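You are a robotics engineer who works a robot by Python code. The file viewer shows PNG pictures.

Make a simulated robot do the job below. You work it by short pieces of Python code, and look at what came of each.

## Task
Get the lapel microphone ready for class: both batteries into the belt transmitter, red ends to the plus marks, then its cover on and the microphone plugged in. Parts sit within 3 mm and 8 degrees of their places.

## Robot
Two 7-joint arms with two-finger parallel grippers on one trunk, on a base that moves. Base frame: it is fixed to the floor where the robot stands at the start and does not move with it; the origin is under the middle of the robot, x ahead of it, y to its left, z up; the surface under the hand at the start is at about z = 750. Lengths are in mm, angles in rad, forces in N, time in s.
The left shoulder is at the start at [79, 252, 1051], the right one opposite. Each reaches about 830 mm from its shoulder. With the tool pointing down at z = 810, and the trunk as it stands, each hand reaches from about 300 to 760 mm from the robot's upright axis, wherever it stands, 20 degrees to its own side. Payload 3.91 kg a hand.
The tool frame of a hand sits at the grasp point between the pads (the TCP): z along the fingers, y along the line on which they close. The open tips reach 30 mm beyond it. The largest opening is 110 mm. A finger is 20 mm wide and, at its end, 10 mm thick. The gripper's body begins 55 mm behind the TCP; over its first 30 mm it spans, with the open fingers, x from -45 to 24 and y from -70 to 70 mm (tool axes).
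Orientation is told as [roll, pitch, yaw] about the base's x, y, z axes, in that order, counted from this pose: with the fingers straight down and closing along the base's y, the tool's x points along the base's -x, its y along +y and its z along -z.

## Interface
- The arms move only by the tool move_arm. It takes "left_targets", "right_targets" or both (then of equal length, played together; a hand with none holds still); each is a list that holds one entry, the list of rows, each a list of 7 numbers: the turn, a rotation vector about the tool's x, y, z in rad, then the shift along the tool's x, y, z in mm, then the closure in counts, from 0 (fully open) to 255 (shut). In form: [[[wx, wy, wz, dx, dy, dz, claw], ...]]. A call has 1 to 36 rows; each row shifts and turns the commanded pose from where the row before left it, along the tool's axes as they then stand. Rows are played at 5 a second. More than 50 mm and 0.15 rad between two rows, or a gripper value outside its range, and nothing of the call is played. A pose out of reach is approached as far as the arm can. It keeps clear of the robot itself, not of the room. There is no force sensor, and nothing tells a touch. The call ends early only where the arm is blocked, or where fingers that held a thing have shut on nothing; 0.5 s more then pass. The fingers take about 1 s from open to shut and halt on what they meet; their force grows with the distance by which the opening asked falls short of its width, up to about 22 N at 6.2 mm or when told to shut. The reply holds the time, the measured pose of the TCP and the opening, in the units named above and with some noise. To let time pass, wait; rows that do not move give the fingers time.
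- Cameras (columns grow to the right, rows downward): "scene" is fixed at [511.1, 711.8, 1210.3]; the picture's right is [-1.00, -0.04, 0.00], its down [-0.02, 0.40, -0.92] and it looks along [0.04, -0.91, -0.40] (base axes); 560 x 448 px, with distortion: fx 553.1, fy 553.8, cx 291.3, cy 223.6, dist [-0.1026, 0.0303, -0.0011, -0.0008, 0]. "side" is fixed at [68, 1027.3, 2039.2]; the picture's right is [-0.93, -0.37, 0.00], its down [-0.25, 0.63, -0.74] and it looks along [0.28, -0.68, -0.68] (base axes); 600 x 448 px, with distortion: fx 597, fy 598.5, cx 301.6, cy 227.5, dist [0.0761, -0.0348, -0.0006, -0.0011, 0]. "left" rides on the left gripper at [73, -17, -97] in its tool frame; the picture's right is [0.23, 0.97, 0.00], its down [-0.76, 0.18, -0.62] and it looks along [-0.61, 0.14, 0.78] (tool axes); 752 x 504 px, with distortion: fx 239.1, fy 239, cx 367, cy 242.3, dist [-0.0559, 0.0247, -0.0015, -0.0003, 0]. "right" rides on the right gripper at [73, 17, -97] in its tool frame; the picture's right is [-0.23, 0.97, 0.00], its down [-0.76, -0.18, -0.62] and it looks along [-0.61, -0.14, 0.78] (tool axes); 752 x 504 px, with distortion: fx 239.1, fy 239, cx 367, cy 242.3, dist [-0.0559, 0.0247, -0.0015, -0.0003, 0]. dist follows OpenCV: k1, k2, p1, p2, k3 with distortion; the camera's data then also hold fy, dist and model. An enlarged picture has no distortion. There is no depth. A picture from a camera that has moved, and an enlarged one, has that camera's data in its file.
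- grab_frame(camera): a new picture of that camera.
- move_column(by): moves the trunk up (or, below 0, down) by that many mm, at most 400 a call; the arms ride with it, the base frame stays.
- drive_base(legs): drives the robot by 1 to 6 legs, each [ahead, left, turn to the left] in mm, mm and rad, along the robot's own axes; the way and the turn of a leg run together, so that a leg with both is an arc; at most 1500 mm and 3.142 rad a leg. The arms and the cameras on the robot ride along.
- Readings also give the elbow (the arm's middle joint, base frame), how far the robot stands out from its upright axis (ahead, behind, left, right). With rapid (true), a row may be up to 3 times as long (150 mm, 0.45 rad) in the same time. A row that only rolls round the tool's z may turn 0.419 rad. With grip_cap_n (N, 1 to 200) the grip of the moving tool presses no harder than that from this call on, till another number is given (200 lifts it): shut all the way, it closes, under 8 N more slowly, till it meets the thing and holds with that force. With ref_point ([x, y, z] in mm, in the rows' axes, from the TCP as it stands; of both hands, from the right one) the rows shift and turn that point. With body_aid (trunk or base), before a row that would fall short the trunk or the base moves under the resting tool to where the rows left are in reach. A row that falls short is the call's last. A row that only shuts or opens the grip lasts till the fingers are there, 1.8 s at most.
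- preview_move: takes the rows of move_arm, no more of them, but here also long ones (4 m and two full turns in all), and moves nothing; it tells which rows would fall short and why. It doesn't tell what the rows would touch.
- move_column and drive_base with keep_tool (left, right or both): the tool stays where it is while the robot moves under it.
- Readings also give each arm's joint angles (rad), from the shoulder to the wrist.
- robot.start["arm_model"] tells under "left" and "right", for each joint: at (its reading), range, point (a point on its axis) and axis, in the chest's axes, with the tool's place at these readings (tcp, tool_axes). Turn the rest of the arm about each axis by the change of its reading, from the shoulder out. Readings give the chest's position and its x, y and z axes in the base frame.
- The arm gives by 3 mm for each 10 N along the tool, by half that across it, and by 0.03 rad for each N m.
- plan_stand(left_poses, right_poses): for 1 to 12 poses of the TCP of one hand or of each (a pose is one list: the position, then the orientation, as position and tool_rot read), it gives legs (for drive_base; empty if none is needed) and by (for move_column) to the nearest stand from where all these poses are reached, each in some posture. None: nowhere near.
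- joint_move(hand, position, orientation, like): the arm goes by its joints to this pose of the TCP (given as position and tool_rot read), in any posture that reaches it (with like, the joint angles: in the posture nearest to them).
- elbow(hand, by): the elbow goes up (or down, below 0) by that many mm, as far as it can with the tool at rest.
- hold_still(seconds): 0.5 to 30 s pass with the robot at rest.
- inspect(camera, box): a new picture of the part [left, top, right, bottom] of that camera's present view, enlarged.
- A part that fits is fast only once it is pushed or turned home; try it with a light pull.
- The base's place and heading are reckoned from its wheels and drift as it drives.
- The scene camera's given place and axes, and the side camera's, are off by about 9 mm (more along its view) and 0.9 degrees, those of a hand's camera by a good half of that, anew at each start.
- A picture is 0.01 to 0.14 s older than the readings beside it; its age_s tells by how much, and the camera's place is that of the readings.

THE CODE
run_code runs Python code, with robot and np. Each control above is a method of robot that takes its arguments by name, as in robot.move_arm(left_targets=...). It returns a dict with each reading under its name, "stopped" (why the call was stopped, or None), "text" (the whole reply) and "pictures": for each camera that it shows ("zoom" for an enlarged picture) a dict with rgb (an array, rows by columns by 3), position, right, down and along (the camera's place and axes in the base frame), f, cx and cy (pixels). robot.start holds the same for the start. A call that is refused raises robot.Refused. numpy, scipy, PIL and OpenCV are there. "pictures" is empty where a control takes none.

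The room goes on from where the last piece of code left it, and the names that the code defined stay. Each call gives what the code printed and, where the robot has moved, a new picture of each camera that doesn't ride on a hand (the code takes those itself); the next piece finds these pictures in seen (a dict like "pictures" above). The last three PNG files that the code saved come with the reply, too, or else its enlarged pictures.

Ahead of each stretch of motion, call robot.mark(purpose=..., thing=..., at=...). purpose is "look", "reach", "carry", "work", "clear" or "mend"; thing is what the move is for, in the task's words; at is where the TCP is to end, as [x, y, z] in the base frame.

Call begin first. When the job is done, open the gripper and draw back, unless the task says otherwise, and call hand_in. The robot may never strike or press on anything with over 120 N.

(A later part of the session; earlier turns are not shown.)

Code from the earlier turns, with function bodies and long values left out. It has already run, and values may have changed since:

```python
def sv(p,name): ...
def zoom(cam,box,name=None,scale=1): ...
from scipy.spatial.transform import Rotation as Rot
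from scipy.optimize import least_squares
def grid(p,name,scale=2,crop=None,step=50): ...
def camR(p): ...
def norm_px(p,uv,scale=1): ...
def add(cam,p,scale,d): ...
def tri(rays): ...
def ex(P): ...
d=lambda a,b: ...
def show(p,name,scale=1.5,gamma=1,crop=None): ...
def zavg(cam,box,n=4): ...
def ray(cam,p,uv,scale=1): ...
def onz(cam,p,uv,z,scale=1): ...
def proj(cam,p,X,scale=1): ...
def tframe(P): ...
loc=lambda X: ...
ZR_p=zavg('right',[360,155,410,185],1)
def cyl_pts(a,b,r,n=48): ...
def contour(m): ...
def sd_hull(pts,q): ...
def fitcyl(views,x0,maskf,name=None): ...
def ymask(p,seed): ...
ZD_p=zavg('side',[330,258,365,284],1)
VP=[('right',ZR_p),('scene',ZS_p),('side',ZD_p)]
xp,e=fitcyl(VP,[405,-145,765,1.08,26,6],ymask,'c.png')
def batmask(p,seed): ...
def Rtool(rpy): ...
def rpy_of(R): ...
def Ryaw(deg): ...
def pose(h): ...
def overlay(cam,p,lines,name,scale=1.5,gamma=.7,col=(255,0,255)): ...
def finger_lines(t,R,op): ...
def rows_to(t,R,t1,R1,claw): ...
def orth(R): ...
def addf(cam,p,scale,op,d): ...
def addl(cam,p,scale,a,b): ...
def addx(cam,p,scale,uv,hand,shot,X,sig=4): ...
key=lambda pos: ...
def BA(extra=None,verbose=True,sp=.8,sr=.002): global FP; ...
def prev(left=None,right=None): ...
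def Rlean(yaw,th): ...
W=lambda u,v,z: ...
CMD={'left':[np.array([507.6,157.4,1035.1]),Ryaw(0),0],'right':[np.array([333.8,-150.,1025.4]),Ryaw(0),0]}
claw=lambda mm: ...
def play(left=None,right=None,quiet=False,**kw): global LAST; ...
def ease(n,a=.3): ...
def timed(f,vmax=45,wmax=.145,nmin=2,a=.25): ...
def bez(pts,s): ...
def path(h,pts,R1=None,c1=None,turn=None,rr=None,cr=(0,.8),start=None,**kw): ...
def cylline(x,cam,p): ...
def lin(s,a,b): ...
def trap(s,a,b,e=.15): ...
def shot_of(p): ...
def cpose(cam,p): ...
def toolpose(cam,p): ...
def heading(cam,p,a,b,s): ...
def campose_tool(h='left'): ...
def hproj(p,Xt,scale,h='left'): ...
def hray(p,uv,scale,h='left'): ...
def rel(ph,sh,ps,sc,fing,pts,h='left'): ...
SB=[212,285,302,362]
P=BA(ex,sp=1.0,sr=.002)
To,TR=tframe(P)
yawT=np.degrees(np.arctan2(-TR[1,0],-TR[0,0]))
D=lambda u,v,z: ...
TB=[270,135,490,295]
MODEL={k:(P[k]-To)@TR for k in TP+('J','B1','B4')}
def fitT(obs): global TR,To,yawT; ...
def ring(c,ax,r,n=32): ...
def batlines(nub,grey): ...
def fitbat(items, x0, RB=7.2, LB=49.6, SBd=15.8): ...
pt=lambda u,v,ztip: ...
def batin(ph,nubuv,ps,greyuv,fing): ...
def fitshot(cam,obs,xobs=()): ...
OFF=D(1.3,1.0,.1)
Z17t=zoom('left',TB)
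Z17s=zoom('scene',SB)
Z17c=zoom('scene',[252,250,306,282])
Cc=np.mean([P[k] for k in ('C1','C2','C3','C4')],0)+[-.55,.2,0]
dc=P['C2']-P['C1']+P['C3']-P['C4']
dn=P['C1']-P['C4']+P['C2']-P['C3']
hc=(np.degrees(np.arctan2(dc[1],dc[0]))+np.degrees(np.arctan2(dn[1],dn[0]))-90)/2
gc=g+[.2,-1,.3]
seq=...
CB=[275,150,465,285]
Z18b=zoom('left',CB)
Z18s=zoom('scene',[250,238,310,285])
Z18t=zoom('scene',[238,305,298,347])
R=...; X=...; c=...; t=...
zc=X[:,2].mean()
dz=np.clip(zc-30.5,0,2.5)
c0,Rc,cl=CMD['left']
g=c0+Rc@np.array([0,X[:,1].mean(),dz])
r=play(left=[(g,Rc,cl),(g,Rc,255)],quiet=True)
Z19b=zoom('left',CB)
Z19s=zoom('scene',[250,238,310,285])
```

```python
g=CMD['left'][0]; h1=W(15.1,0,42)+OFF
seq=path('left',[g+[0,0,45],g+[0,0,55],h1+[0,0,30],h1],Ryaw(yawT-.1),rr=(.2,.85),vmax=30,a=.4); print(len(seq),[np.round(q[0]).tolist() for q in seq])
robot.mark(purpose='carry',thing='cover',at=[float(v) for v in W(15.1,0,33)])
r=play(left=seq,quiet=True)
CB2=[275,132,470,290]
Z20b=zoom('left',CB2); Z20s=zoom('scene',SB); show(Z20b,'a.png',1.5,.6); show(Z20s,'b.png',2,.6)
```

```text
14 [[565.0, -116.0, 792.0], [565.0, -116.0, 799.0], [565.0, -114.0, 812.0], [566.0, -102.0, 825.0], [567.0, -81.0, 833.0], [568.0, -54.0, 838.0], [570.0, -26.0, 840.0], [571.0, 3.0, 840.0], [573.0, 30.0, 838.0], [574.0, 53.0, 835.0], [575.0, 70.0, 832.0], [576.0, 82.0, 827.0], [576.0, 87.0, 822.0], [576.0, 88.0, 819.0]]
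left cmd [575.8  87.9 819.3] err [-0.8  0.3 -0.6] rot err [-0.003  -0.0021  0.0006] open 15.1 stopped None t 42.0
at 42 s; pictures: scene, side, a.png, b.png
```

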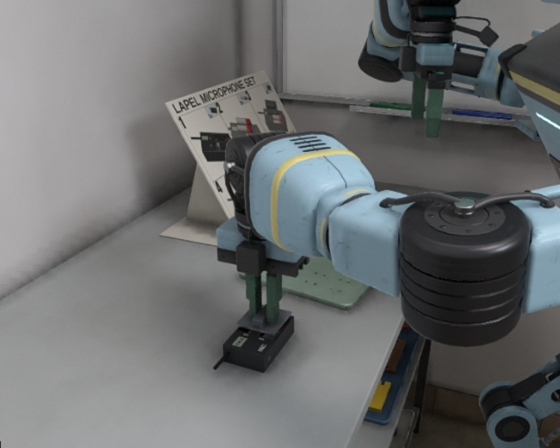

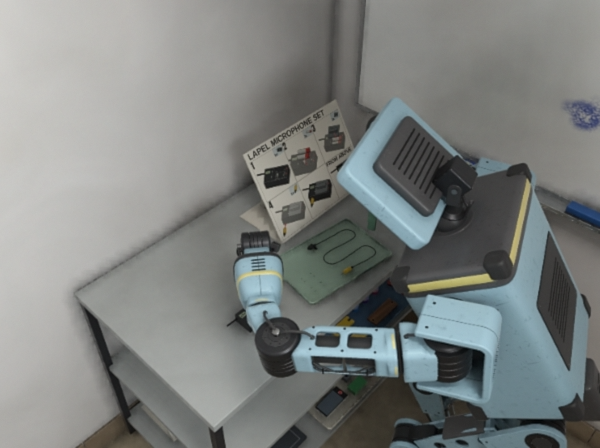

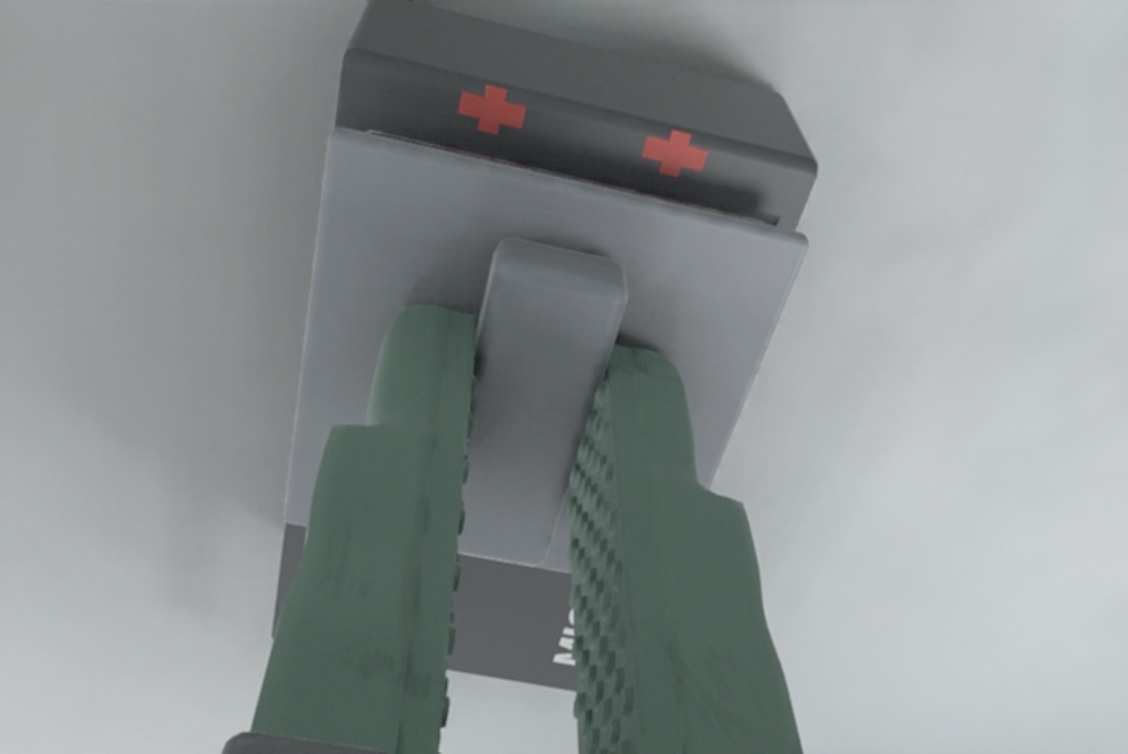

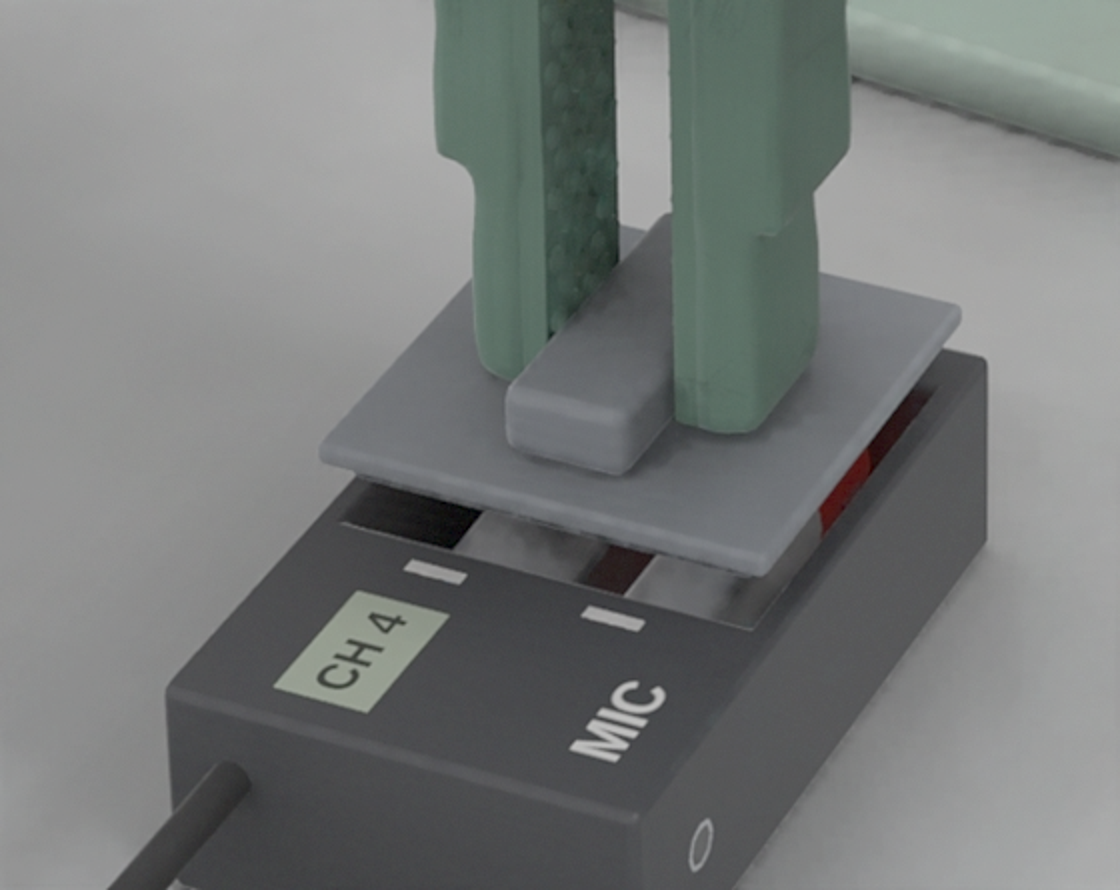

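```python
t,R=fitshot('left',[(Z20b,1.5,dict(P2=(492,109),P1=(675,153),T3=(270,639)))],[('scene',Z20s,2,(677,422),[-9.8,8.3,30])])
def fitcover(obs,x0):
    def cor(x,su,sv): return W(*x[:3])+TR@Rot.from_rotvec(x[3:6]).as_matrix()@np.array([su*x[6],sv*x[7],0])
    def res(x): return np.r_[np.concatenate([proj(c,p,cor(x,*k),s)[0]-uv for c,p,s,d in obs for k,uv in d.items()])/1.5,(x[6:]-28.8)/.5,x[3:5]/.03]
    s=least_squares(res,np.r_[x0,0,0,0,28.8,28.8],x_scale=[1,1,1,.03,.03,.03,1,1]); print('cover top centre',s.x[:3].round(2),'rot deg',np.degrees(s.x[3:6]).round(2),'half',s.x[6:].round(2),'cost',round(s.cost,1)); return s.x
xc=fitcover([('left',Z20b,1.5,{(1,1):(329,135),(1,-1):(809,243),(-1,1):(283,523)}),('scene',Z20s,2,{(1,-1):(963,307),(-1,-1):(766,561),(-1,1):(319,448)})],[14,0,11])
print('plus wall ends',[loc(onz('left',Z17t,q,To[2]-.1,1.5)) for q in ((208,135),(656,234))])
```

```text
tcp [15.7  0.  42.1] rpy [-0.13  0.01 68.62] cmd [16.4  1.  42.1] cost 4.7
cover top centre [14.7   0.08 10.82] rot deg [-0.09  0.11  0.32] half [28.59 28.79] cost 1.1
plus wall ends [array([41.1, 25.9, -0.1]), array([ 41.4, -25.7,  -0.1])]
at 42 s; pictures: none, as the robot has not moved
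```

```python
c0=CMD['left'][0]; Rc=Ryaw(yawT-.35)
robot.mark(purpose='work',thing='cover',at=[float(v) for v in W(15,0,33)])
seq=[(c0+D(-.7,0,z),Rc,255) for z in (-1.5,-4,-6.5,-8.5,-10.5,-12.5,-13.8)]
r=play(left=seq,quiet=True)
Z21b=zoom('left',CB2); Z21s=zoom('scene',SB); show(Z21b,'a.png',1.5,.6); show(Z21s,'b.png',2,.6)
```

```text
left cmd [576.1  88.6 805.5] err [-0.5  0.8  6.3] rot err [-0.003  -0.0021  0.007 ] open 15.1 stopped None t 43.5
at 44 s; pictures: scene, side, a.png, b.png
```

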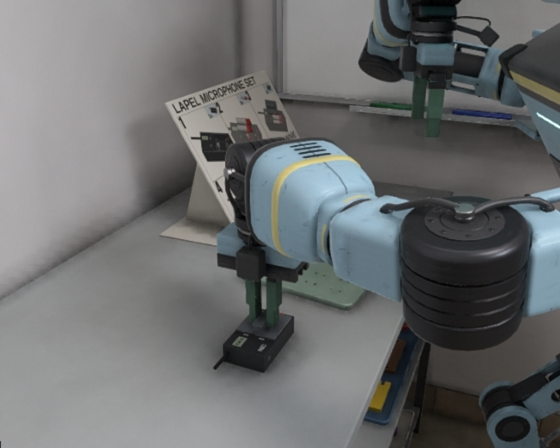

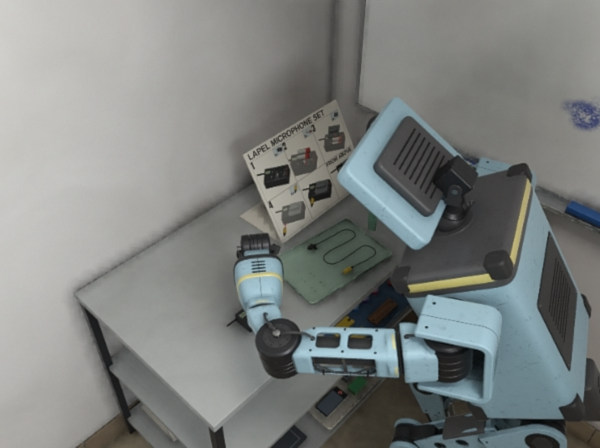

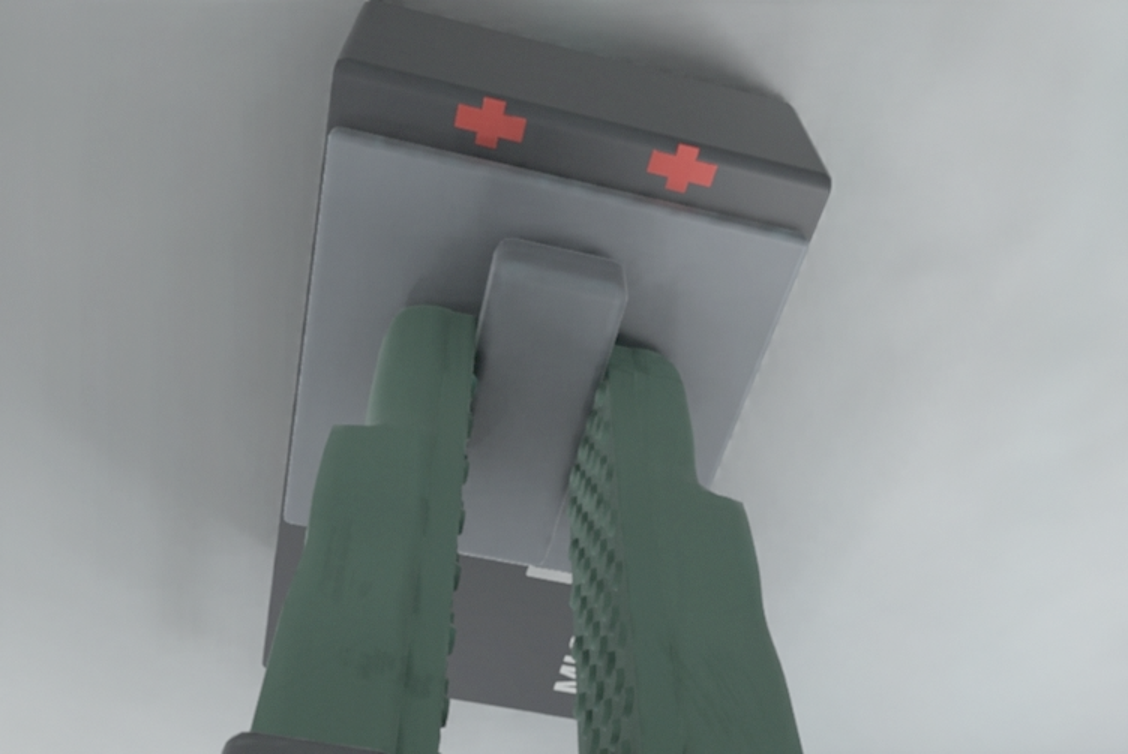

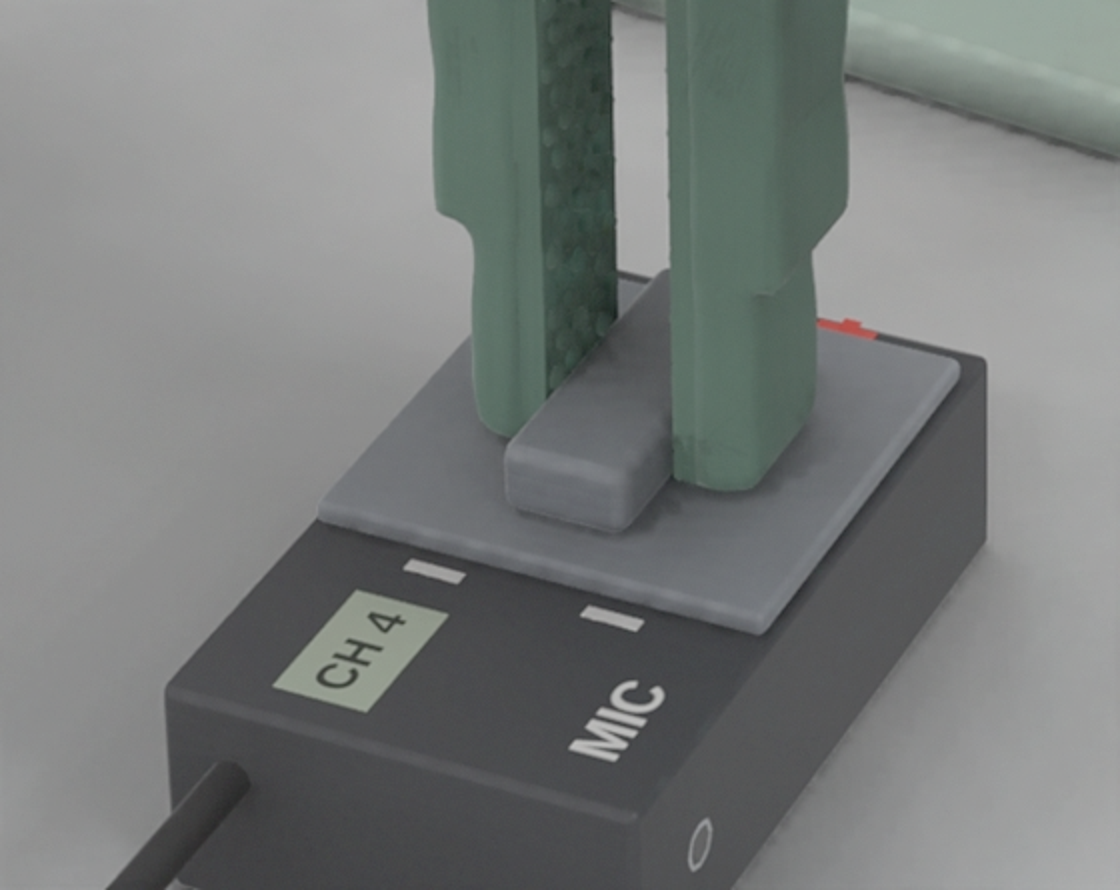

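```python
t,R=fitshot('left',[(Z21b,1.5,dict(P2=(490,123),P1=(682,168),T3=(261,667)))],[('scene',Z21s,2,(674,479),[-9.8,8.3,30])])
xc=fitcover([('left',Z21b,1.5,{(1,1):(329,135),(1,-1):(809,243),(-1,1):(283,523)}),('scene',Z21s,2,{(1,-1):(961,363),(-1,-1):(765,620),(-1,1):(318,506)})],[14,0,3])
zs=(t-To)[2]; cpress=CMD['left'][0]; cneutral=c0+D(-.7,0,zs-42.1); print(zs,cneutral)
r=play(left=[((cpress+cneutral)/2,Rc,255),(cneutral+[0,0,.5],Rc,255),(cneutral+[0,0,3],Rc,255)],quiet=True)
Z22b=zoom('left',CB2); Z22s=zoom('scene',SB); show(Z22b,'a.png',1.5,.6); overlay('scene',Z22s,[[To+TR@MODEL[k]] for k in ('P1','M1','M2','Lb','Lc','J')],'b.png',2,.6);
```

```text
tcp [14.8 -0.1 34.7] rpy [-0.18  0.   68.66] cmd [15.7  1.  28.3] cost 5.2
cover top centre [13.78 -0.03  3.34] rot deg [-0.11  0.16  0.4 ] half [28.6  28.84] cost 1.3
34.675940032951644 [576.09659835  88.58840362 811.91964111]
left cmd [576.1  88.6 814.9] err [-0.1  0.8 -0.8] rot err [-0.0022 -0.0002  0.0049] open 15.1 stopped None t 44.4
at 44 s; pictures: scene, side, a.png, b.png
```

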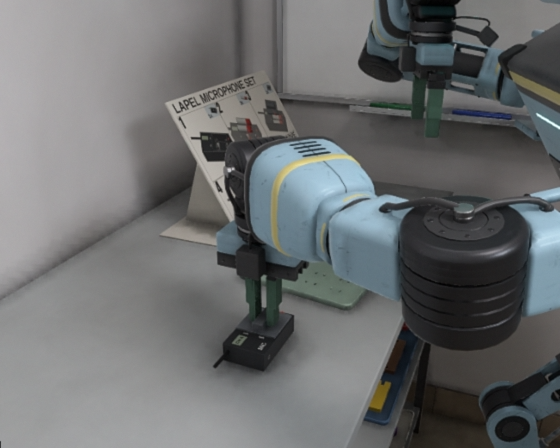

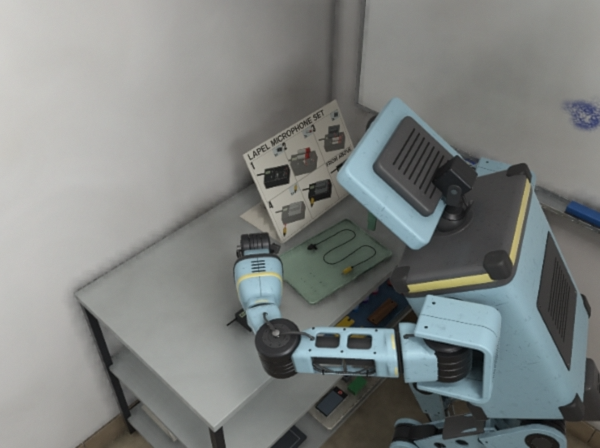

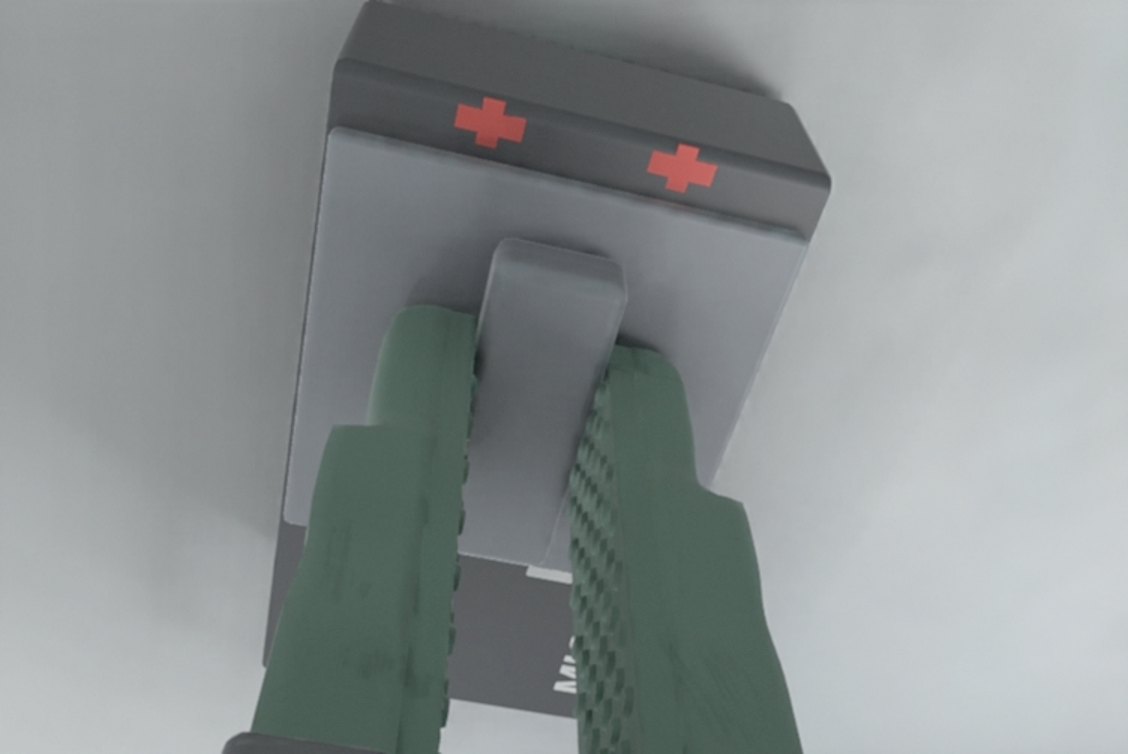

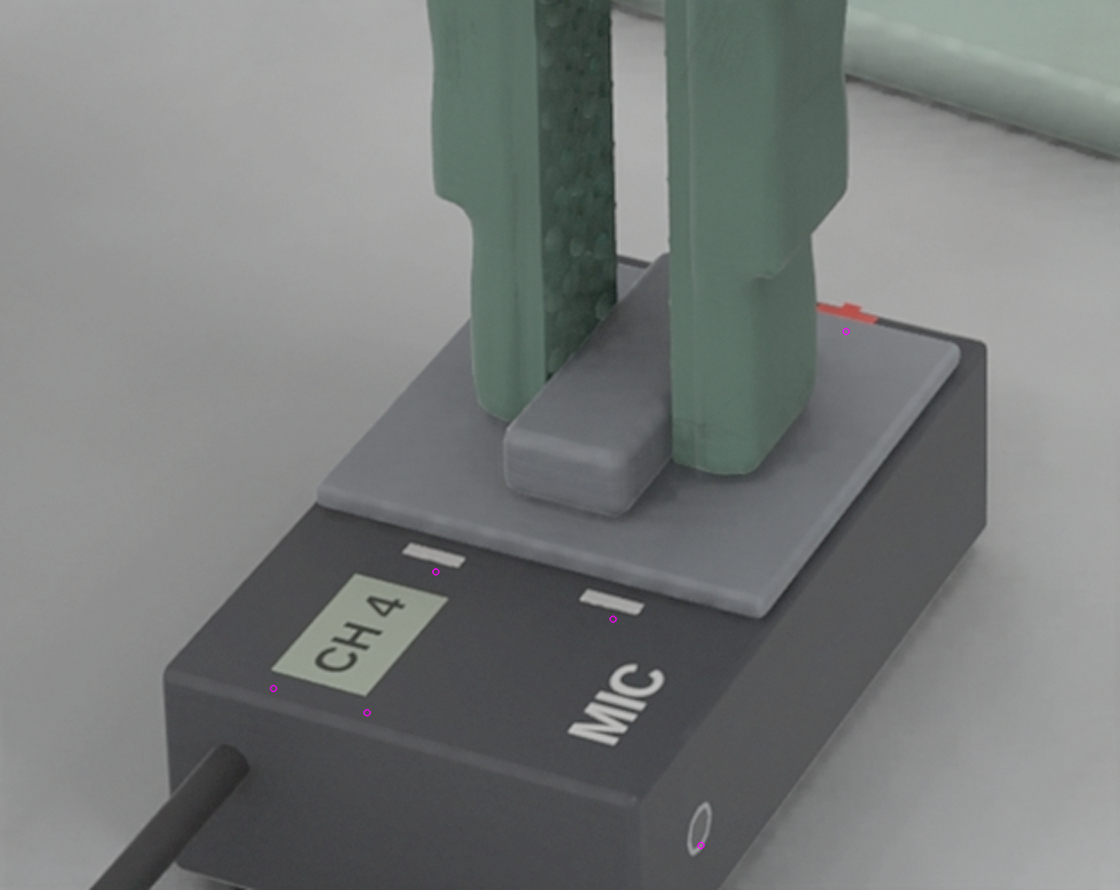

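```python
for x in (407,390,370,340):
    print(x,prev(left=[([500,0,860],Ryaw(61.3),255),([x,-145,830],Ryaw(61.3),255),([x,-145,784],Ryaw(61.3),255)]))
Zw1=zoom('scene',[270,0,560,200]); Zw2=zoom('side',[330,60,600,290]); show(Zw1,'a.png',2,.7); show(Zw2,'b.png',2,.7)
Zw3=zoom('scene',[200,190,420,370]); show(Zw3,'c.png',2,.7)
```

```text
407 every row is in reach
390 every row is in reach
370 left hand would fall short: row 2, 3 (row 2: the arm would meet the other arm; short by 16.0 mm and 0.0 rad; another posture of the arm reaches the last pose; with body_aid the robot looks for a place from which the rows are in reach)
340 left hand would fall short: row 2, 3 (row 2: the arm would meet the other arm; short by 63.0 mm and 0.0 rad; the last pose is in reach with the trunk moved by 50.0 mm; with body_aid the robot looks for a place from which the rows are in reach)
at 44 s; pictures: scene, side, a.png, b.png, c.png
```

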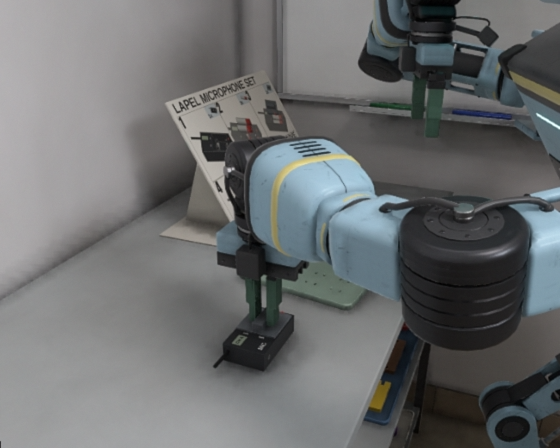

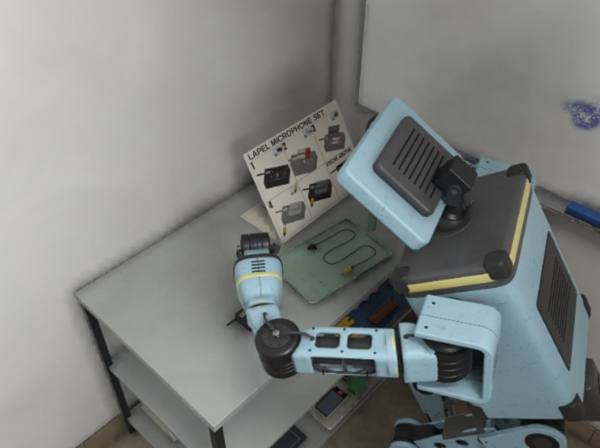

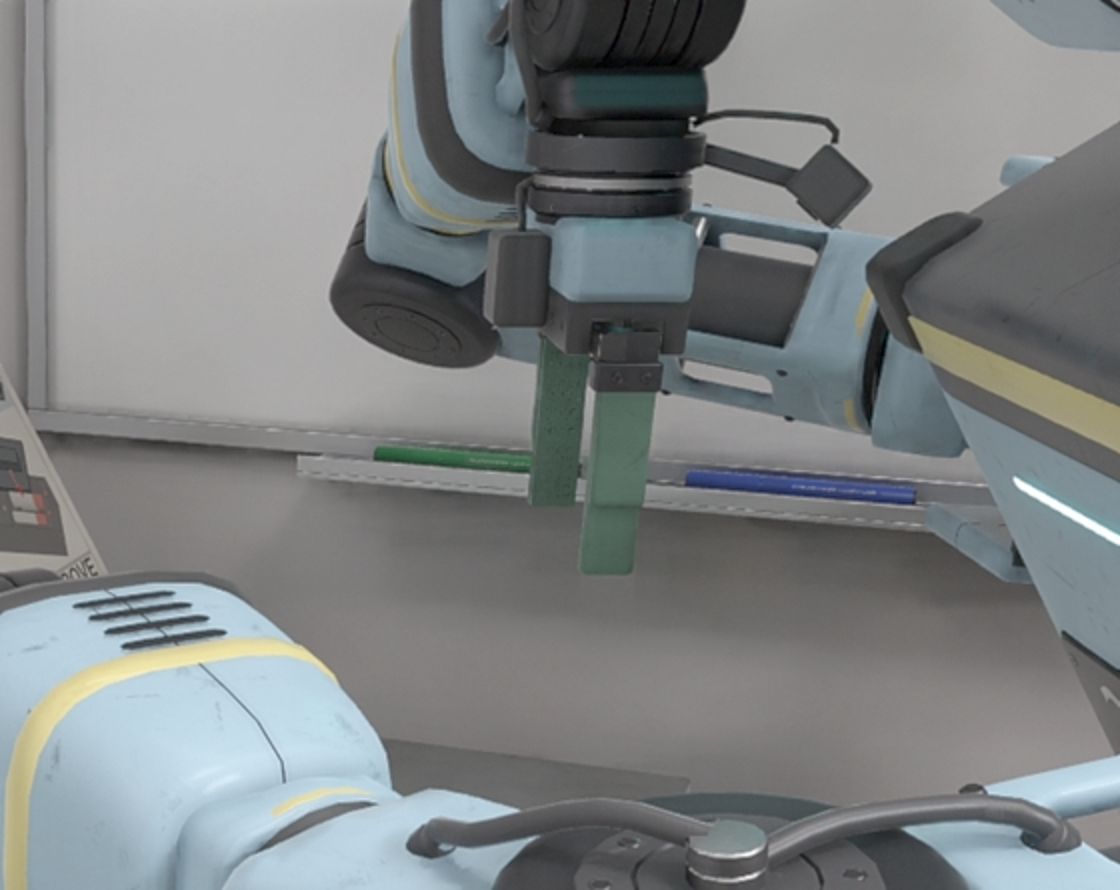

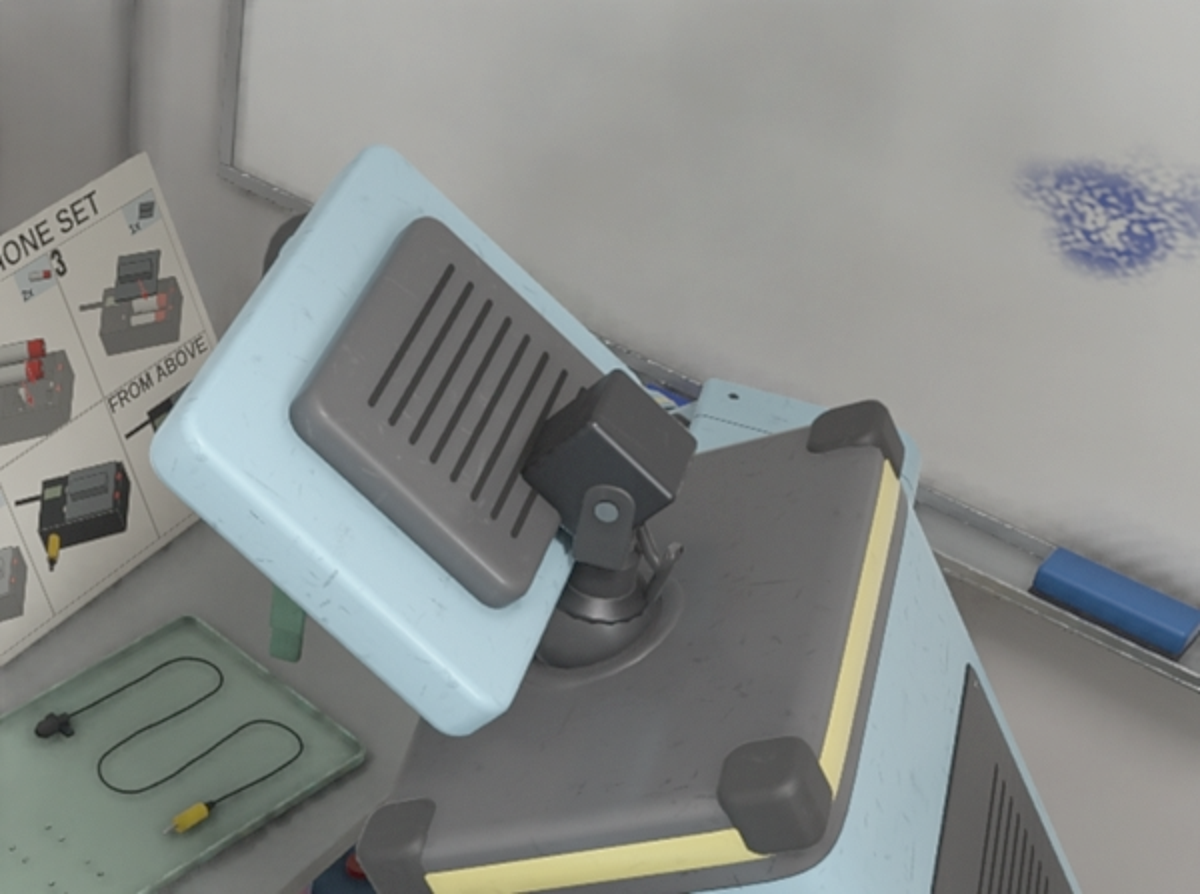

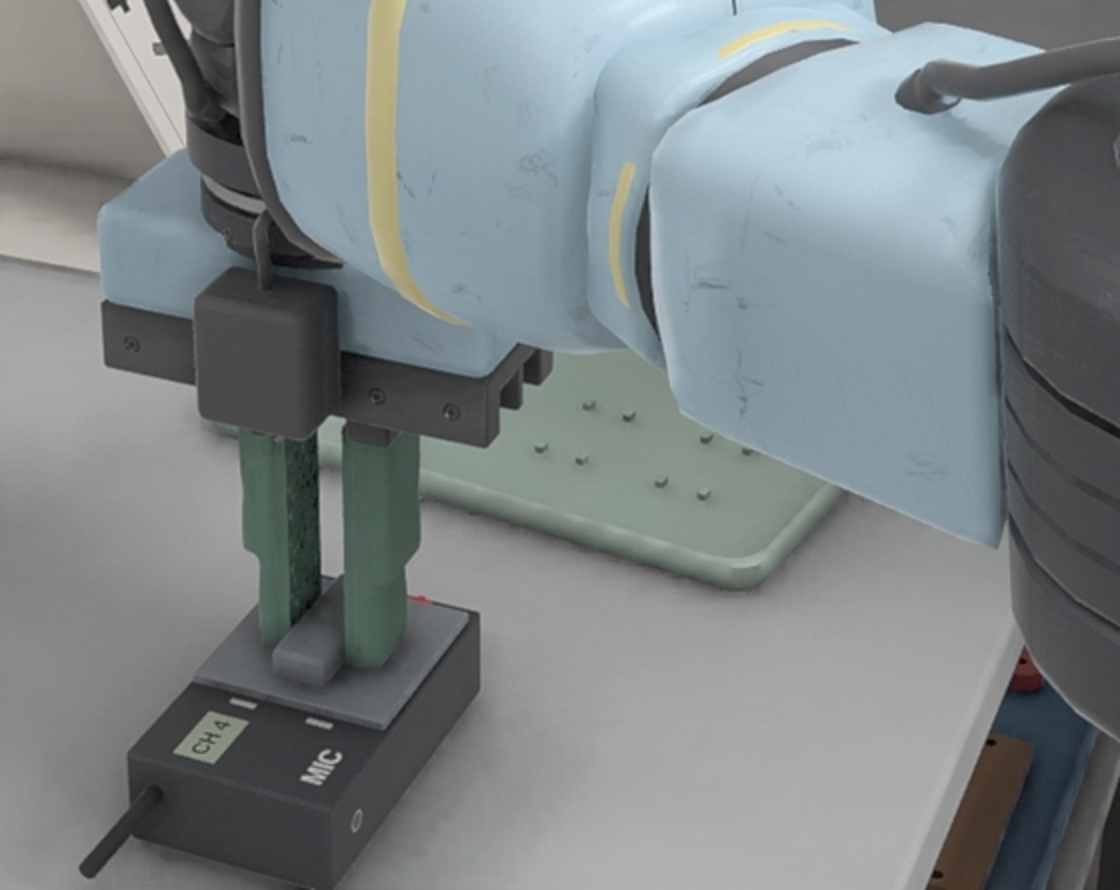

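```python
Rh=Rlean(yawT,40); yj=yawT-90
for ut in (20,10,0,-15,-30):
    tip=W(ut,0,-16); th_=tip-Rh[:,2]*30
    print(ut,prev(left=[(W(-34.9,-70,60),Ryaw(yj),255),(W(-34.9,-70,11),Ryaw(yj),255),(W(-34.9,-70,11),Ryaw(yj),255),(W(-34.9,-42,11),Ryaw(yj),255)],right=[(CMD['right'][0],Ryaw(0),0),(th_-Rh[:,2]*60,Rh,60),(th_,Rh,60),(th_,Rh,120)]))
ZR_p2=zoom('right',[360,155,410,185]); ZD_p2=zoom('side',[330,258,365,284])
xp0,e=fitcyl(VP,xp,ymask); print(xp0,e,np.degrees(xp0[3]),P['Pt'])
xp1,e=fitcyl([('right',ZR_p),('side',ZD_p)],xp0,ymask); print(xp1,e,np.degrees(xp1[3]))
xp2,e=fitcyl([('right',ZR_p2),('side',ZD_p2)],xp0,ymask,'a.png'); print(xp2,e,np.degrees(xp2[3]))
```

```text
20 every row is in reach
10 every row is in reach
0 every row is in reach
-15 every row is in reach
-30 every row is in reach
[ 406.68957106 -145.26676815  759.28478753    1.07561594   25.68823252    6.06153662] 1.935606873904015 61.62825388977098 [ 418.92102839 -122.15681671  760.36438806]
[ 406.98322707 -145.3260601   758.83573097    1.07100338   25.71170014    6.0887323 ] 2.1210857793353752 61.36397352943336
[ 406.7757475  -145.38586419  758.74868221    1.07320408   25.81293133    6.08816279] 1.9938751406463768 61.49006452966828
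at 44 s; pictures: scene, side, a.png
```

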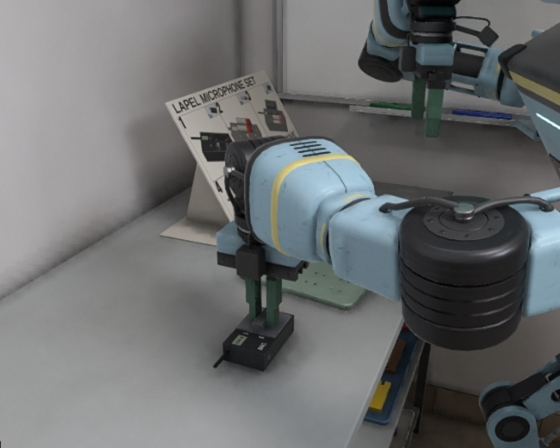

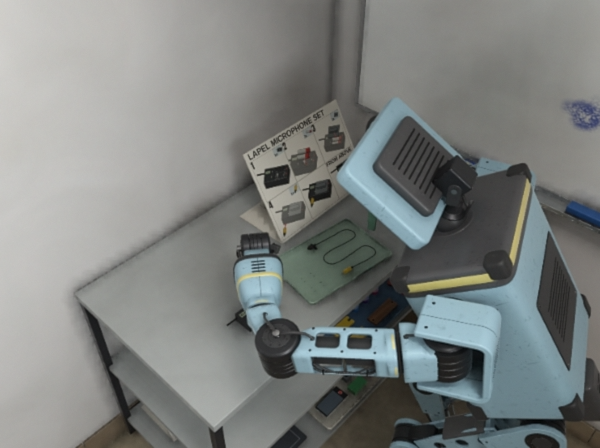

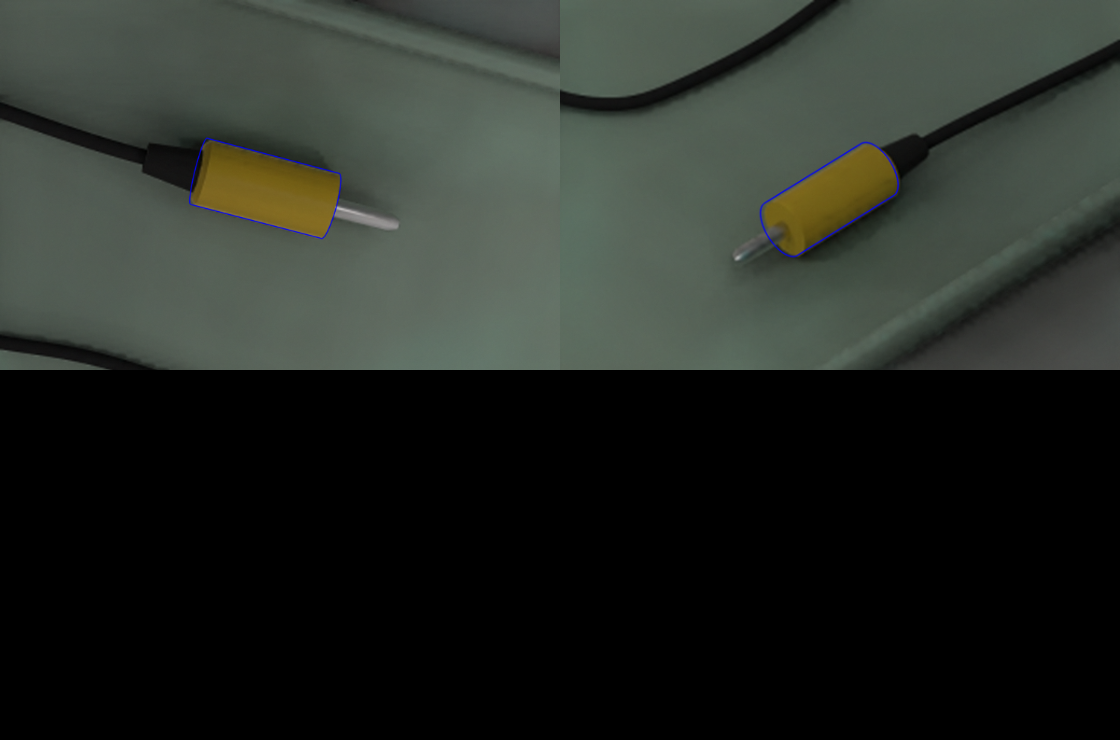

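```python
cn=cneutral+[0,0,.1]
robot.mark(purpose='clear',thing='cover',at=[float(v) for v in cn])
r=play(left=[(cn+[0,0,1],Rc,255),(cn,Rc,255),(cn,Rc,claw(27))],quiet=True)
hp=61.6; dp=np.array([np.cos(np.radians(hp)),np.sin(np.radians(hp)),0])
g=np.array([406.5,-145.3,759.5])-1.3*dp+[0,0,26]; gc=g+[.2,-.7,.3]
seq=path('left',[cn+[0,0,35],cn+[0,0,40],gc+[10,0,55],gc+[0,0,35],gc],Ryaw(hp-.25),claw(27),rr=(.2,.8),vmax=38,a=.38); print(len(seq),[np.round(q[0]).tolist() for q in seq])
pv=prev(left=seq); print(pv)
if pv.startswith('every'):
    robot.mark(purpose='reach',thing='microphone plug',at=[float(v) for v in g-[0,0,1.7]])
    r=play(left=seq)
    PB=[300,150,430,255]
    Z23b=zoom('left',PB); Z23s=zoom('scene',[345,232,400,276]); Z23t=zoom('scene',SB); t,R=toolpose('left',Z23b); print(t)
    overlay('left',Z23b,finger_lines(t,R,r['left_opening']+1.4)+[cylline(xp0,'left',Z23b)],'a.png'); overlay('scene',Z23s,finger_lines(t,R,r['left_opening']+1.4),'b.png',2);
    overlay('scene',Z23t,[[To+TR@MODEL[k]] for k in ('P1','P2','M1','M2','Lb','Lc','J')],'c.png',2,.6);
```

```text
left cmd [576.1  88.6 812. ] err [-0.3  1.2 -0.6] rot err [-0.0017 -0.0015 -0.0031] open 26.8 stopped None t 45.3
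14 [[576.0, 89.0, 816.0], [575.0, 87.0, 826.0], [567.0, 75.0, 836.0], [553.0, 55.0, 840.0], [535.0, 29.0, 842.0], [513.0, -2.0, 841.0], [491.0, -33.0, 839.0], [470.0, -64.0, 835.0], [448.0, -94.0, 830.0], [429.0, -119.0, 822.0], [415.0, -137.0, 813.0], [408.0, -146.0, 800.0], [406.0, -147.0, 789.0], [406.0, -147.0, 786.0]]
every row is in reach
left cmd [ 406.1 -147.1  785.8] err [-0.3  0.   1.5] rot err [-0.003   0.0028  0.0032] open 26.8 stopped None t 48.6
time_s: 48.6
left_position: [405.8, -147.1, 787.3]
left_tool_rot: [0.001, 0.004, 1.074]
left_opening: 26.8
left_joint angles: [1.936, -0.183, -1.583, 1.44, 1.365, -1.569, 2.698]
left_elbow: [394.6, 160.9, 981.3]
right_position: [334.1, -149.9, 1025.8]
right_tool_rot: [-0.001, 0.002, 0.0]
right_opening: 109.7
right_joint angles: [2.194, 0.625, -0.998, 2.288, 2.023, -1.983, 1.773]
right_elbow: [363.0, -428.6, 1081.7]
left joints allow a turn about the tool's z of: [5.585, -0.349]
trunk travel left (down, up): [-312.0, 203.0]
robot x, y, heading: [2.6, -4.3, -0.001]
stands out: [473.0, 314.0, 316.0, 502.0]
chest position: [62.0, 0.6, 1060.7]
chest axes: [[0.8392, 0.0, -0.5438], [0.0, 1.0, 0.0], [0.5438, 0.0, 0.8392]]
[ 406.77726679 -146.53420013  786.62171688]
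at 49 s; pictures: scene, side, a.png, b.png, c.png
```

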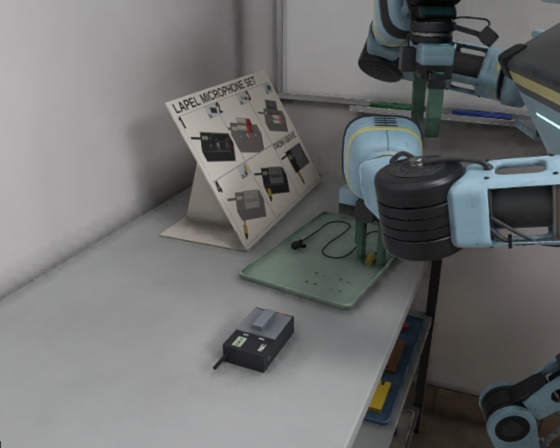

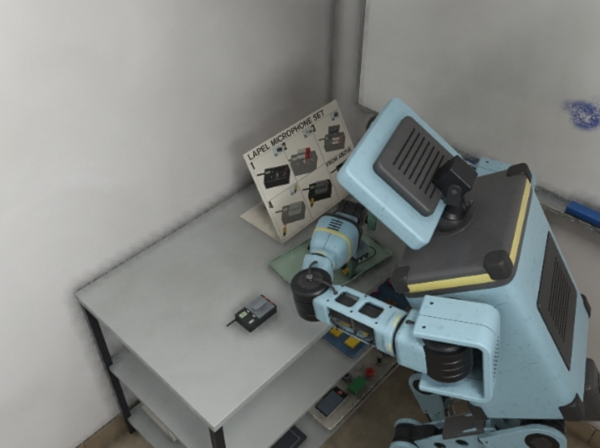

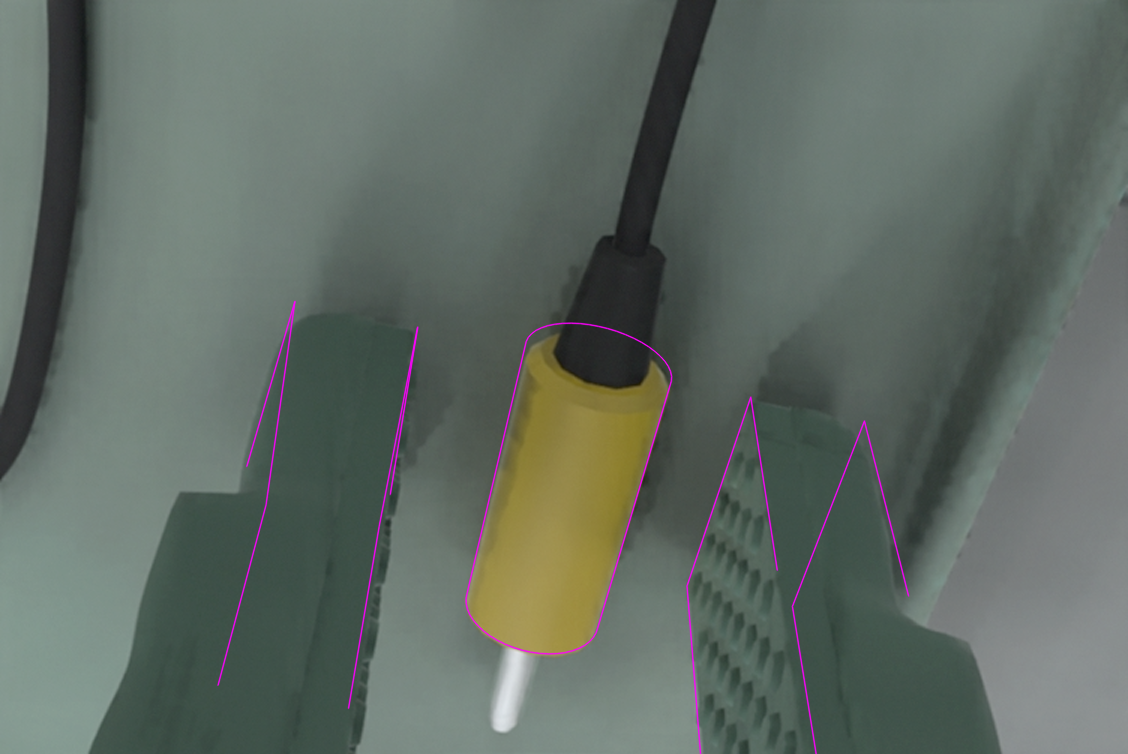

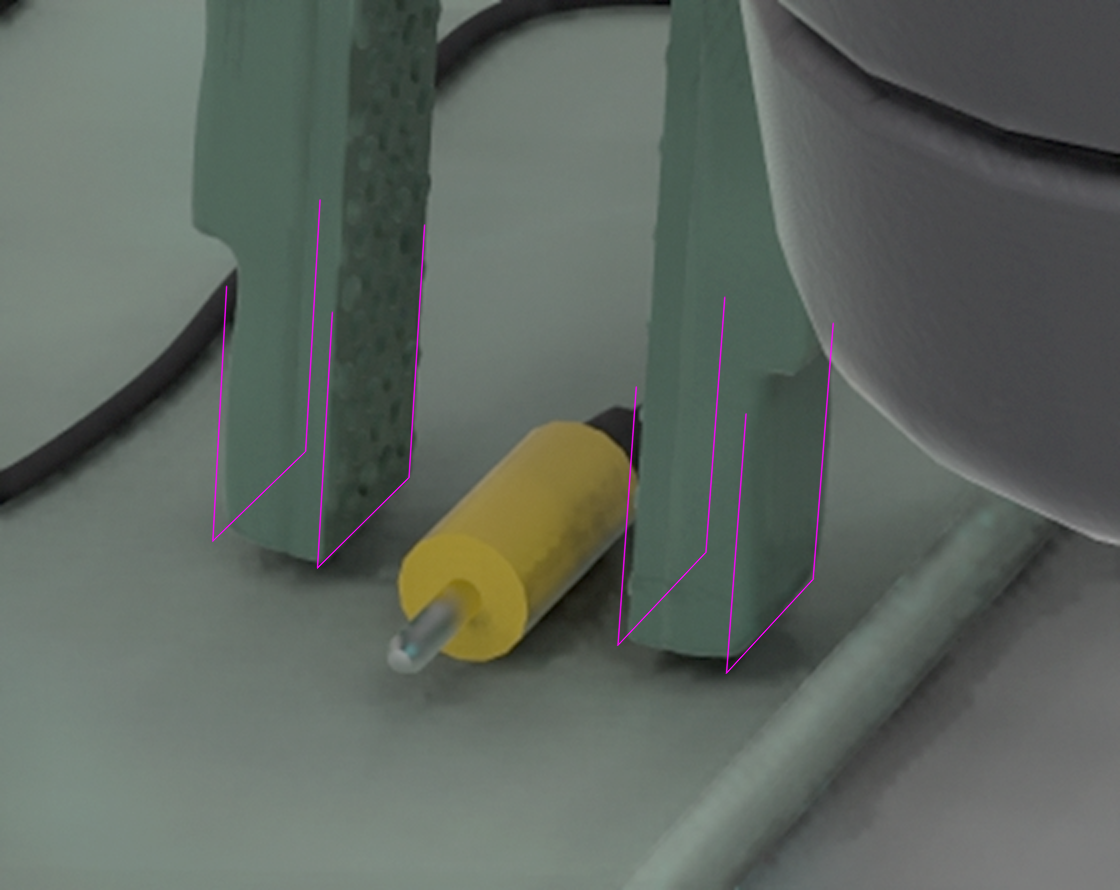

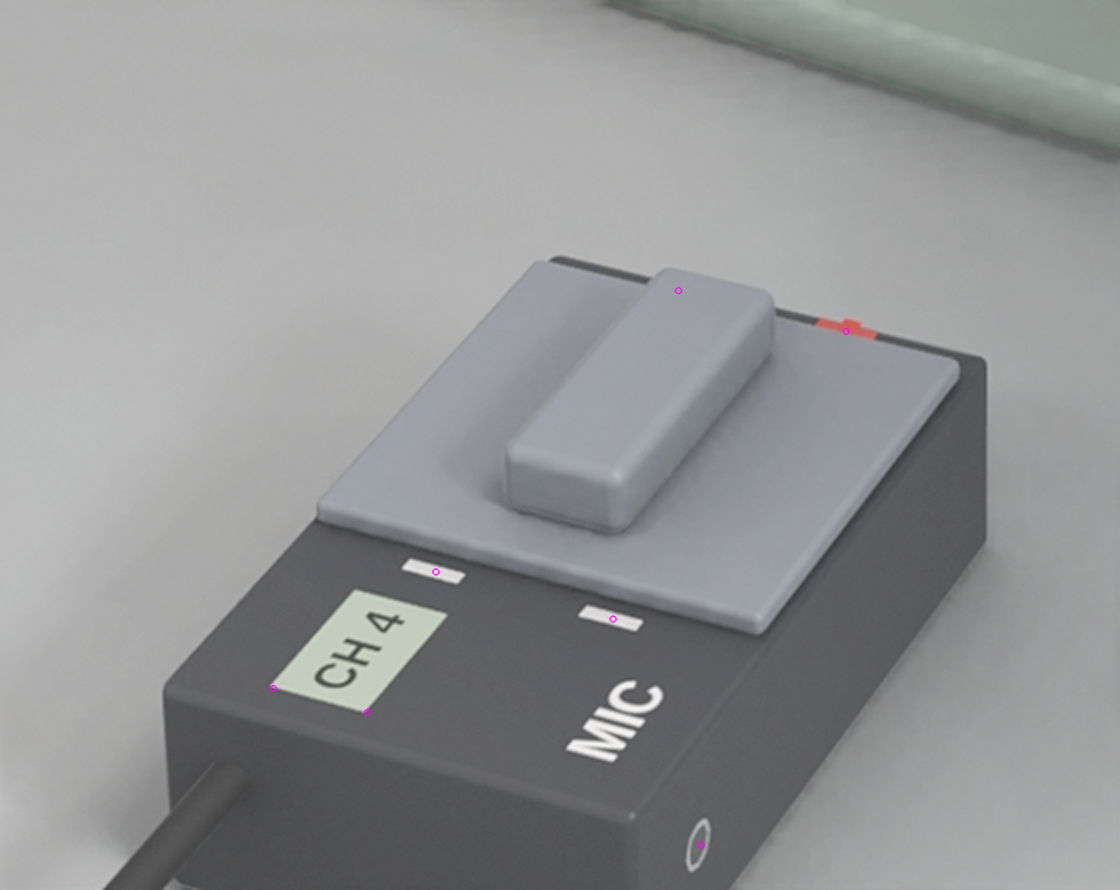

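```python
fitT([('scene',Z23t,2,dict(P1=(847,330),M1=(611,618),M2=(434,571),La=(447,613),Lb=(366,713),Lc=(271,687),Ld=(355,589),J=(699,845)))])
t,R,X,c=rel(Z23b,1.5,Z23s,2,[((322,563),[-9.8,-14.1,30]),((411,474),[9.8,-14.1,30]),((626,640),[-9.8,14.1,30])],[((503,725),(402,659))]); print(t,X,c)
o,n=ray('scene',Z23s,(463,597),2); o=R.T@(o-t); n=R.T@n; F=o+n*(X[0,1]-o[1])/n[1]; print('front face',F)
zp=(X[0,2]+F[2])/2; dz=np.clip(zp-24.1,0,4); print(dz)
c0,Rc,cl=CMD['left']; g=c0+Rc@np.array([0,X[0,1],dz])
r=play(left=[((c0+g)/2,Rc,cl),(g,Rc,cl),(g,Rc,255)],quiet=True)
Z24b=zoom('left',PB); Z24s=zoom('scene',[345,232,400,276]); show(Z24b,'a.png',1.5,.7); show(Z24s,'b.png',2,.7)
```

```text
transmitter [581.03 103.47 777.24] 68.37 rms 0.94
[ 406.34136998 -146.50652346  787.00135553] [[-27.68379134   0.90548436  27.1511167 ]] 1.5682295231390866
front face [-14.39647782   0.90548436  27.24085061]
3.095983653731629
left cmd [ 405.3 -146.7  782.7] err [-0.3 -0.3  1.2] rot err [-0.003   0.0028  0.0032] open 10.8 stopped None t 49.7
at 50 s; pictures: scene, side, a.png, b.png
```

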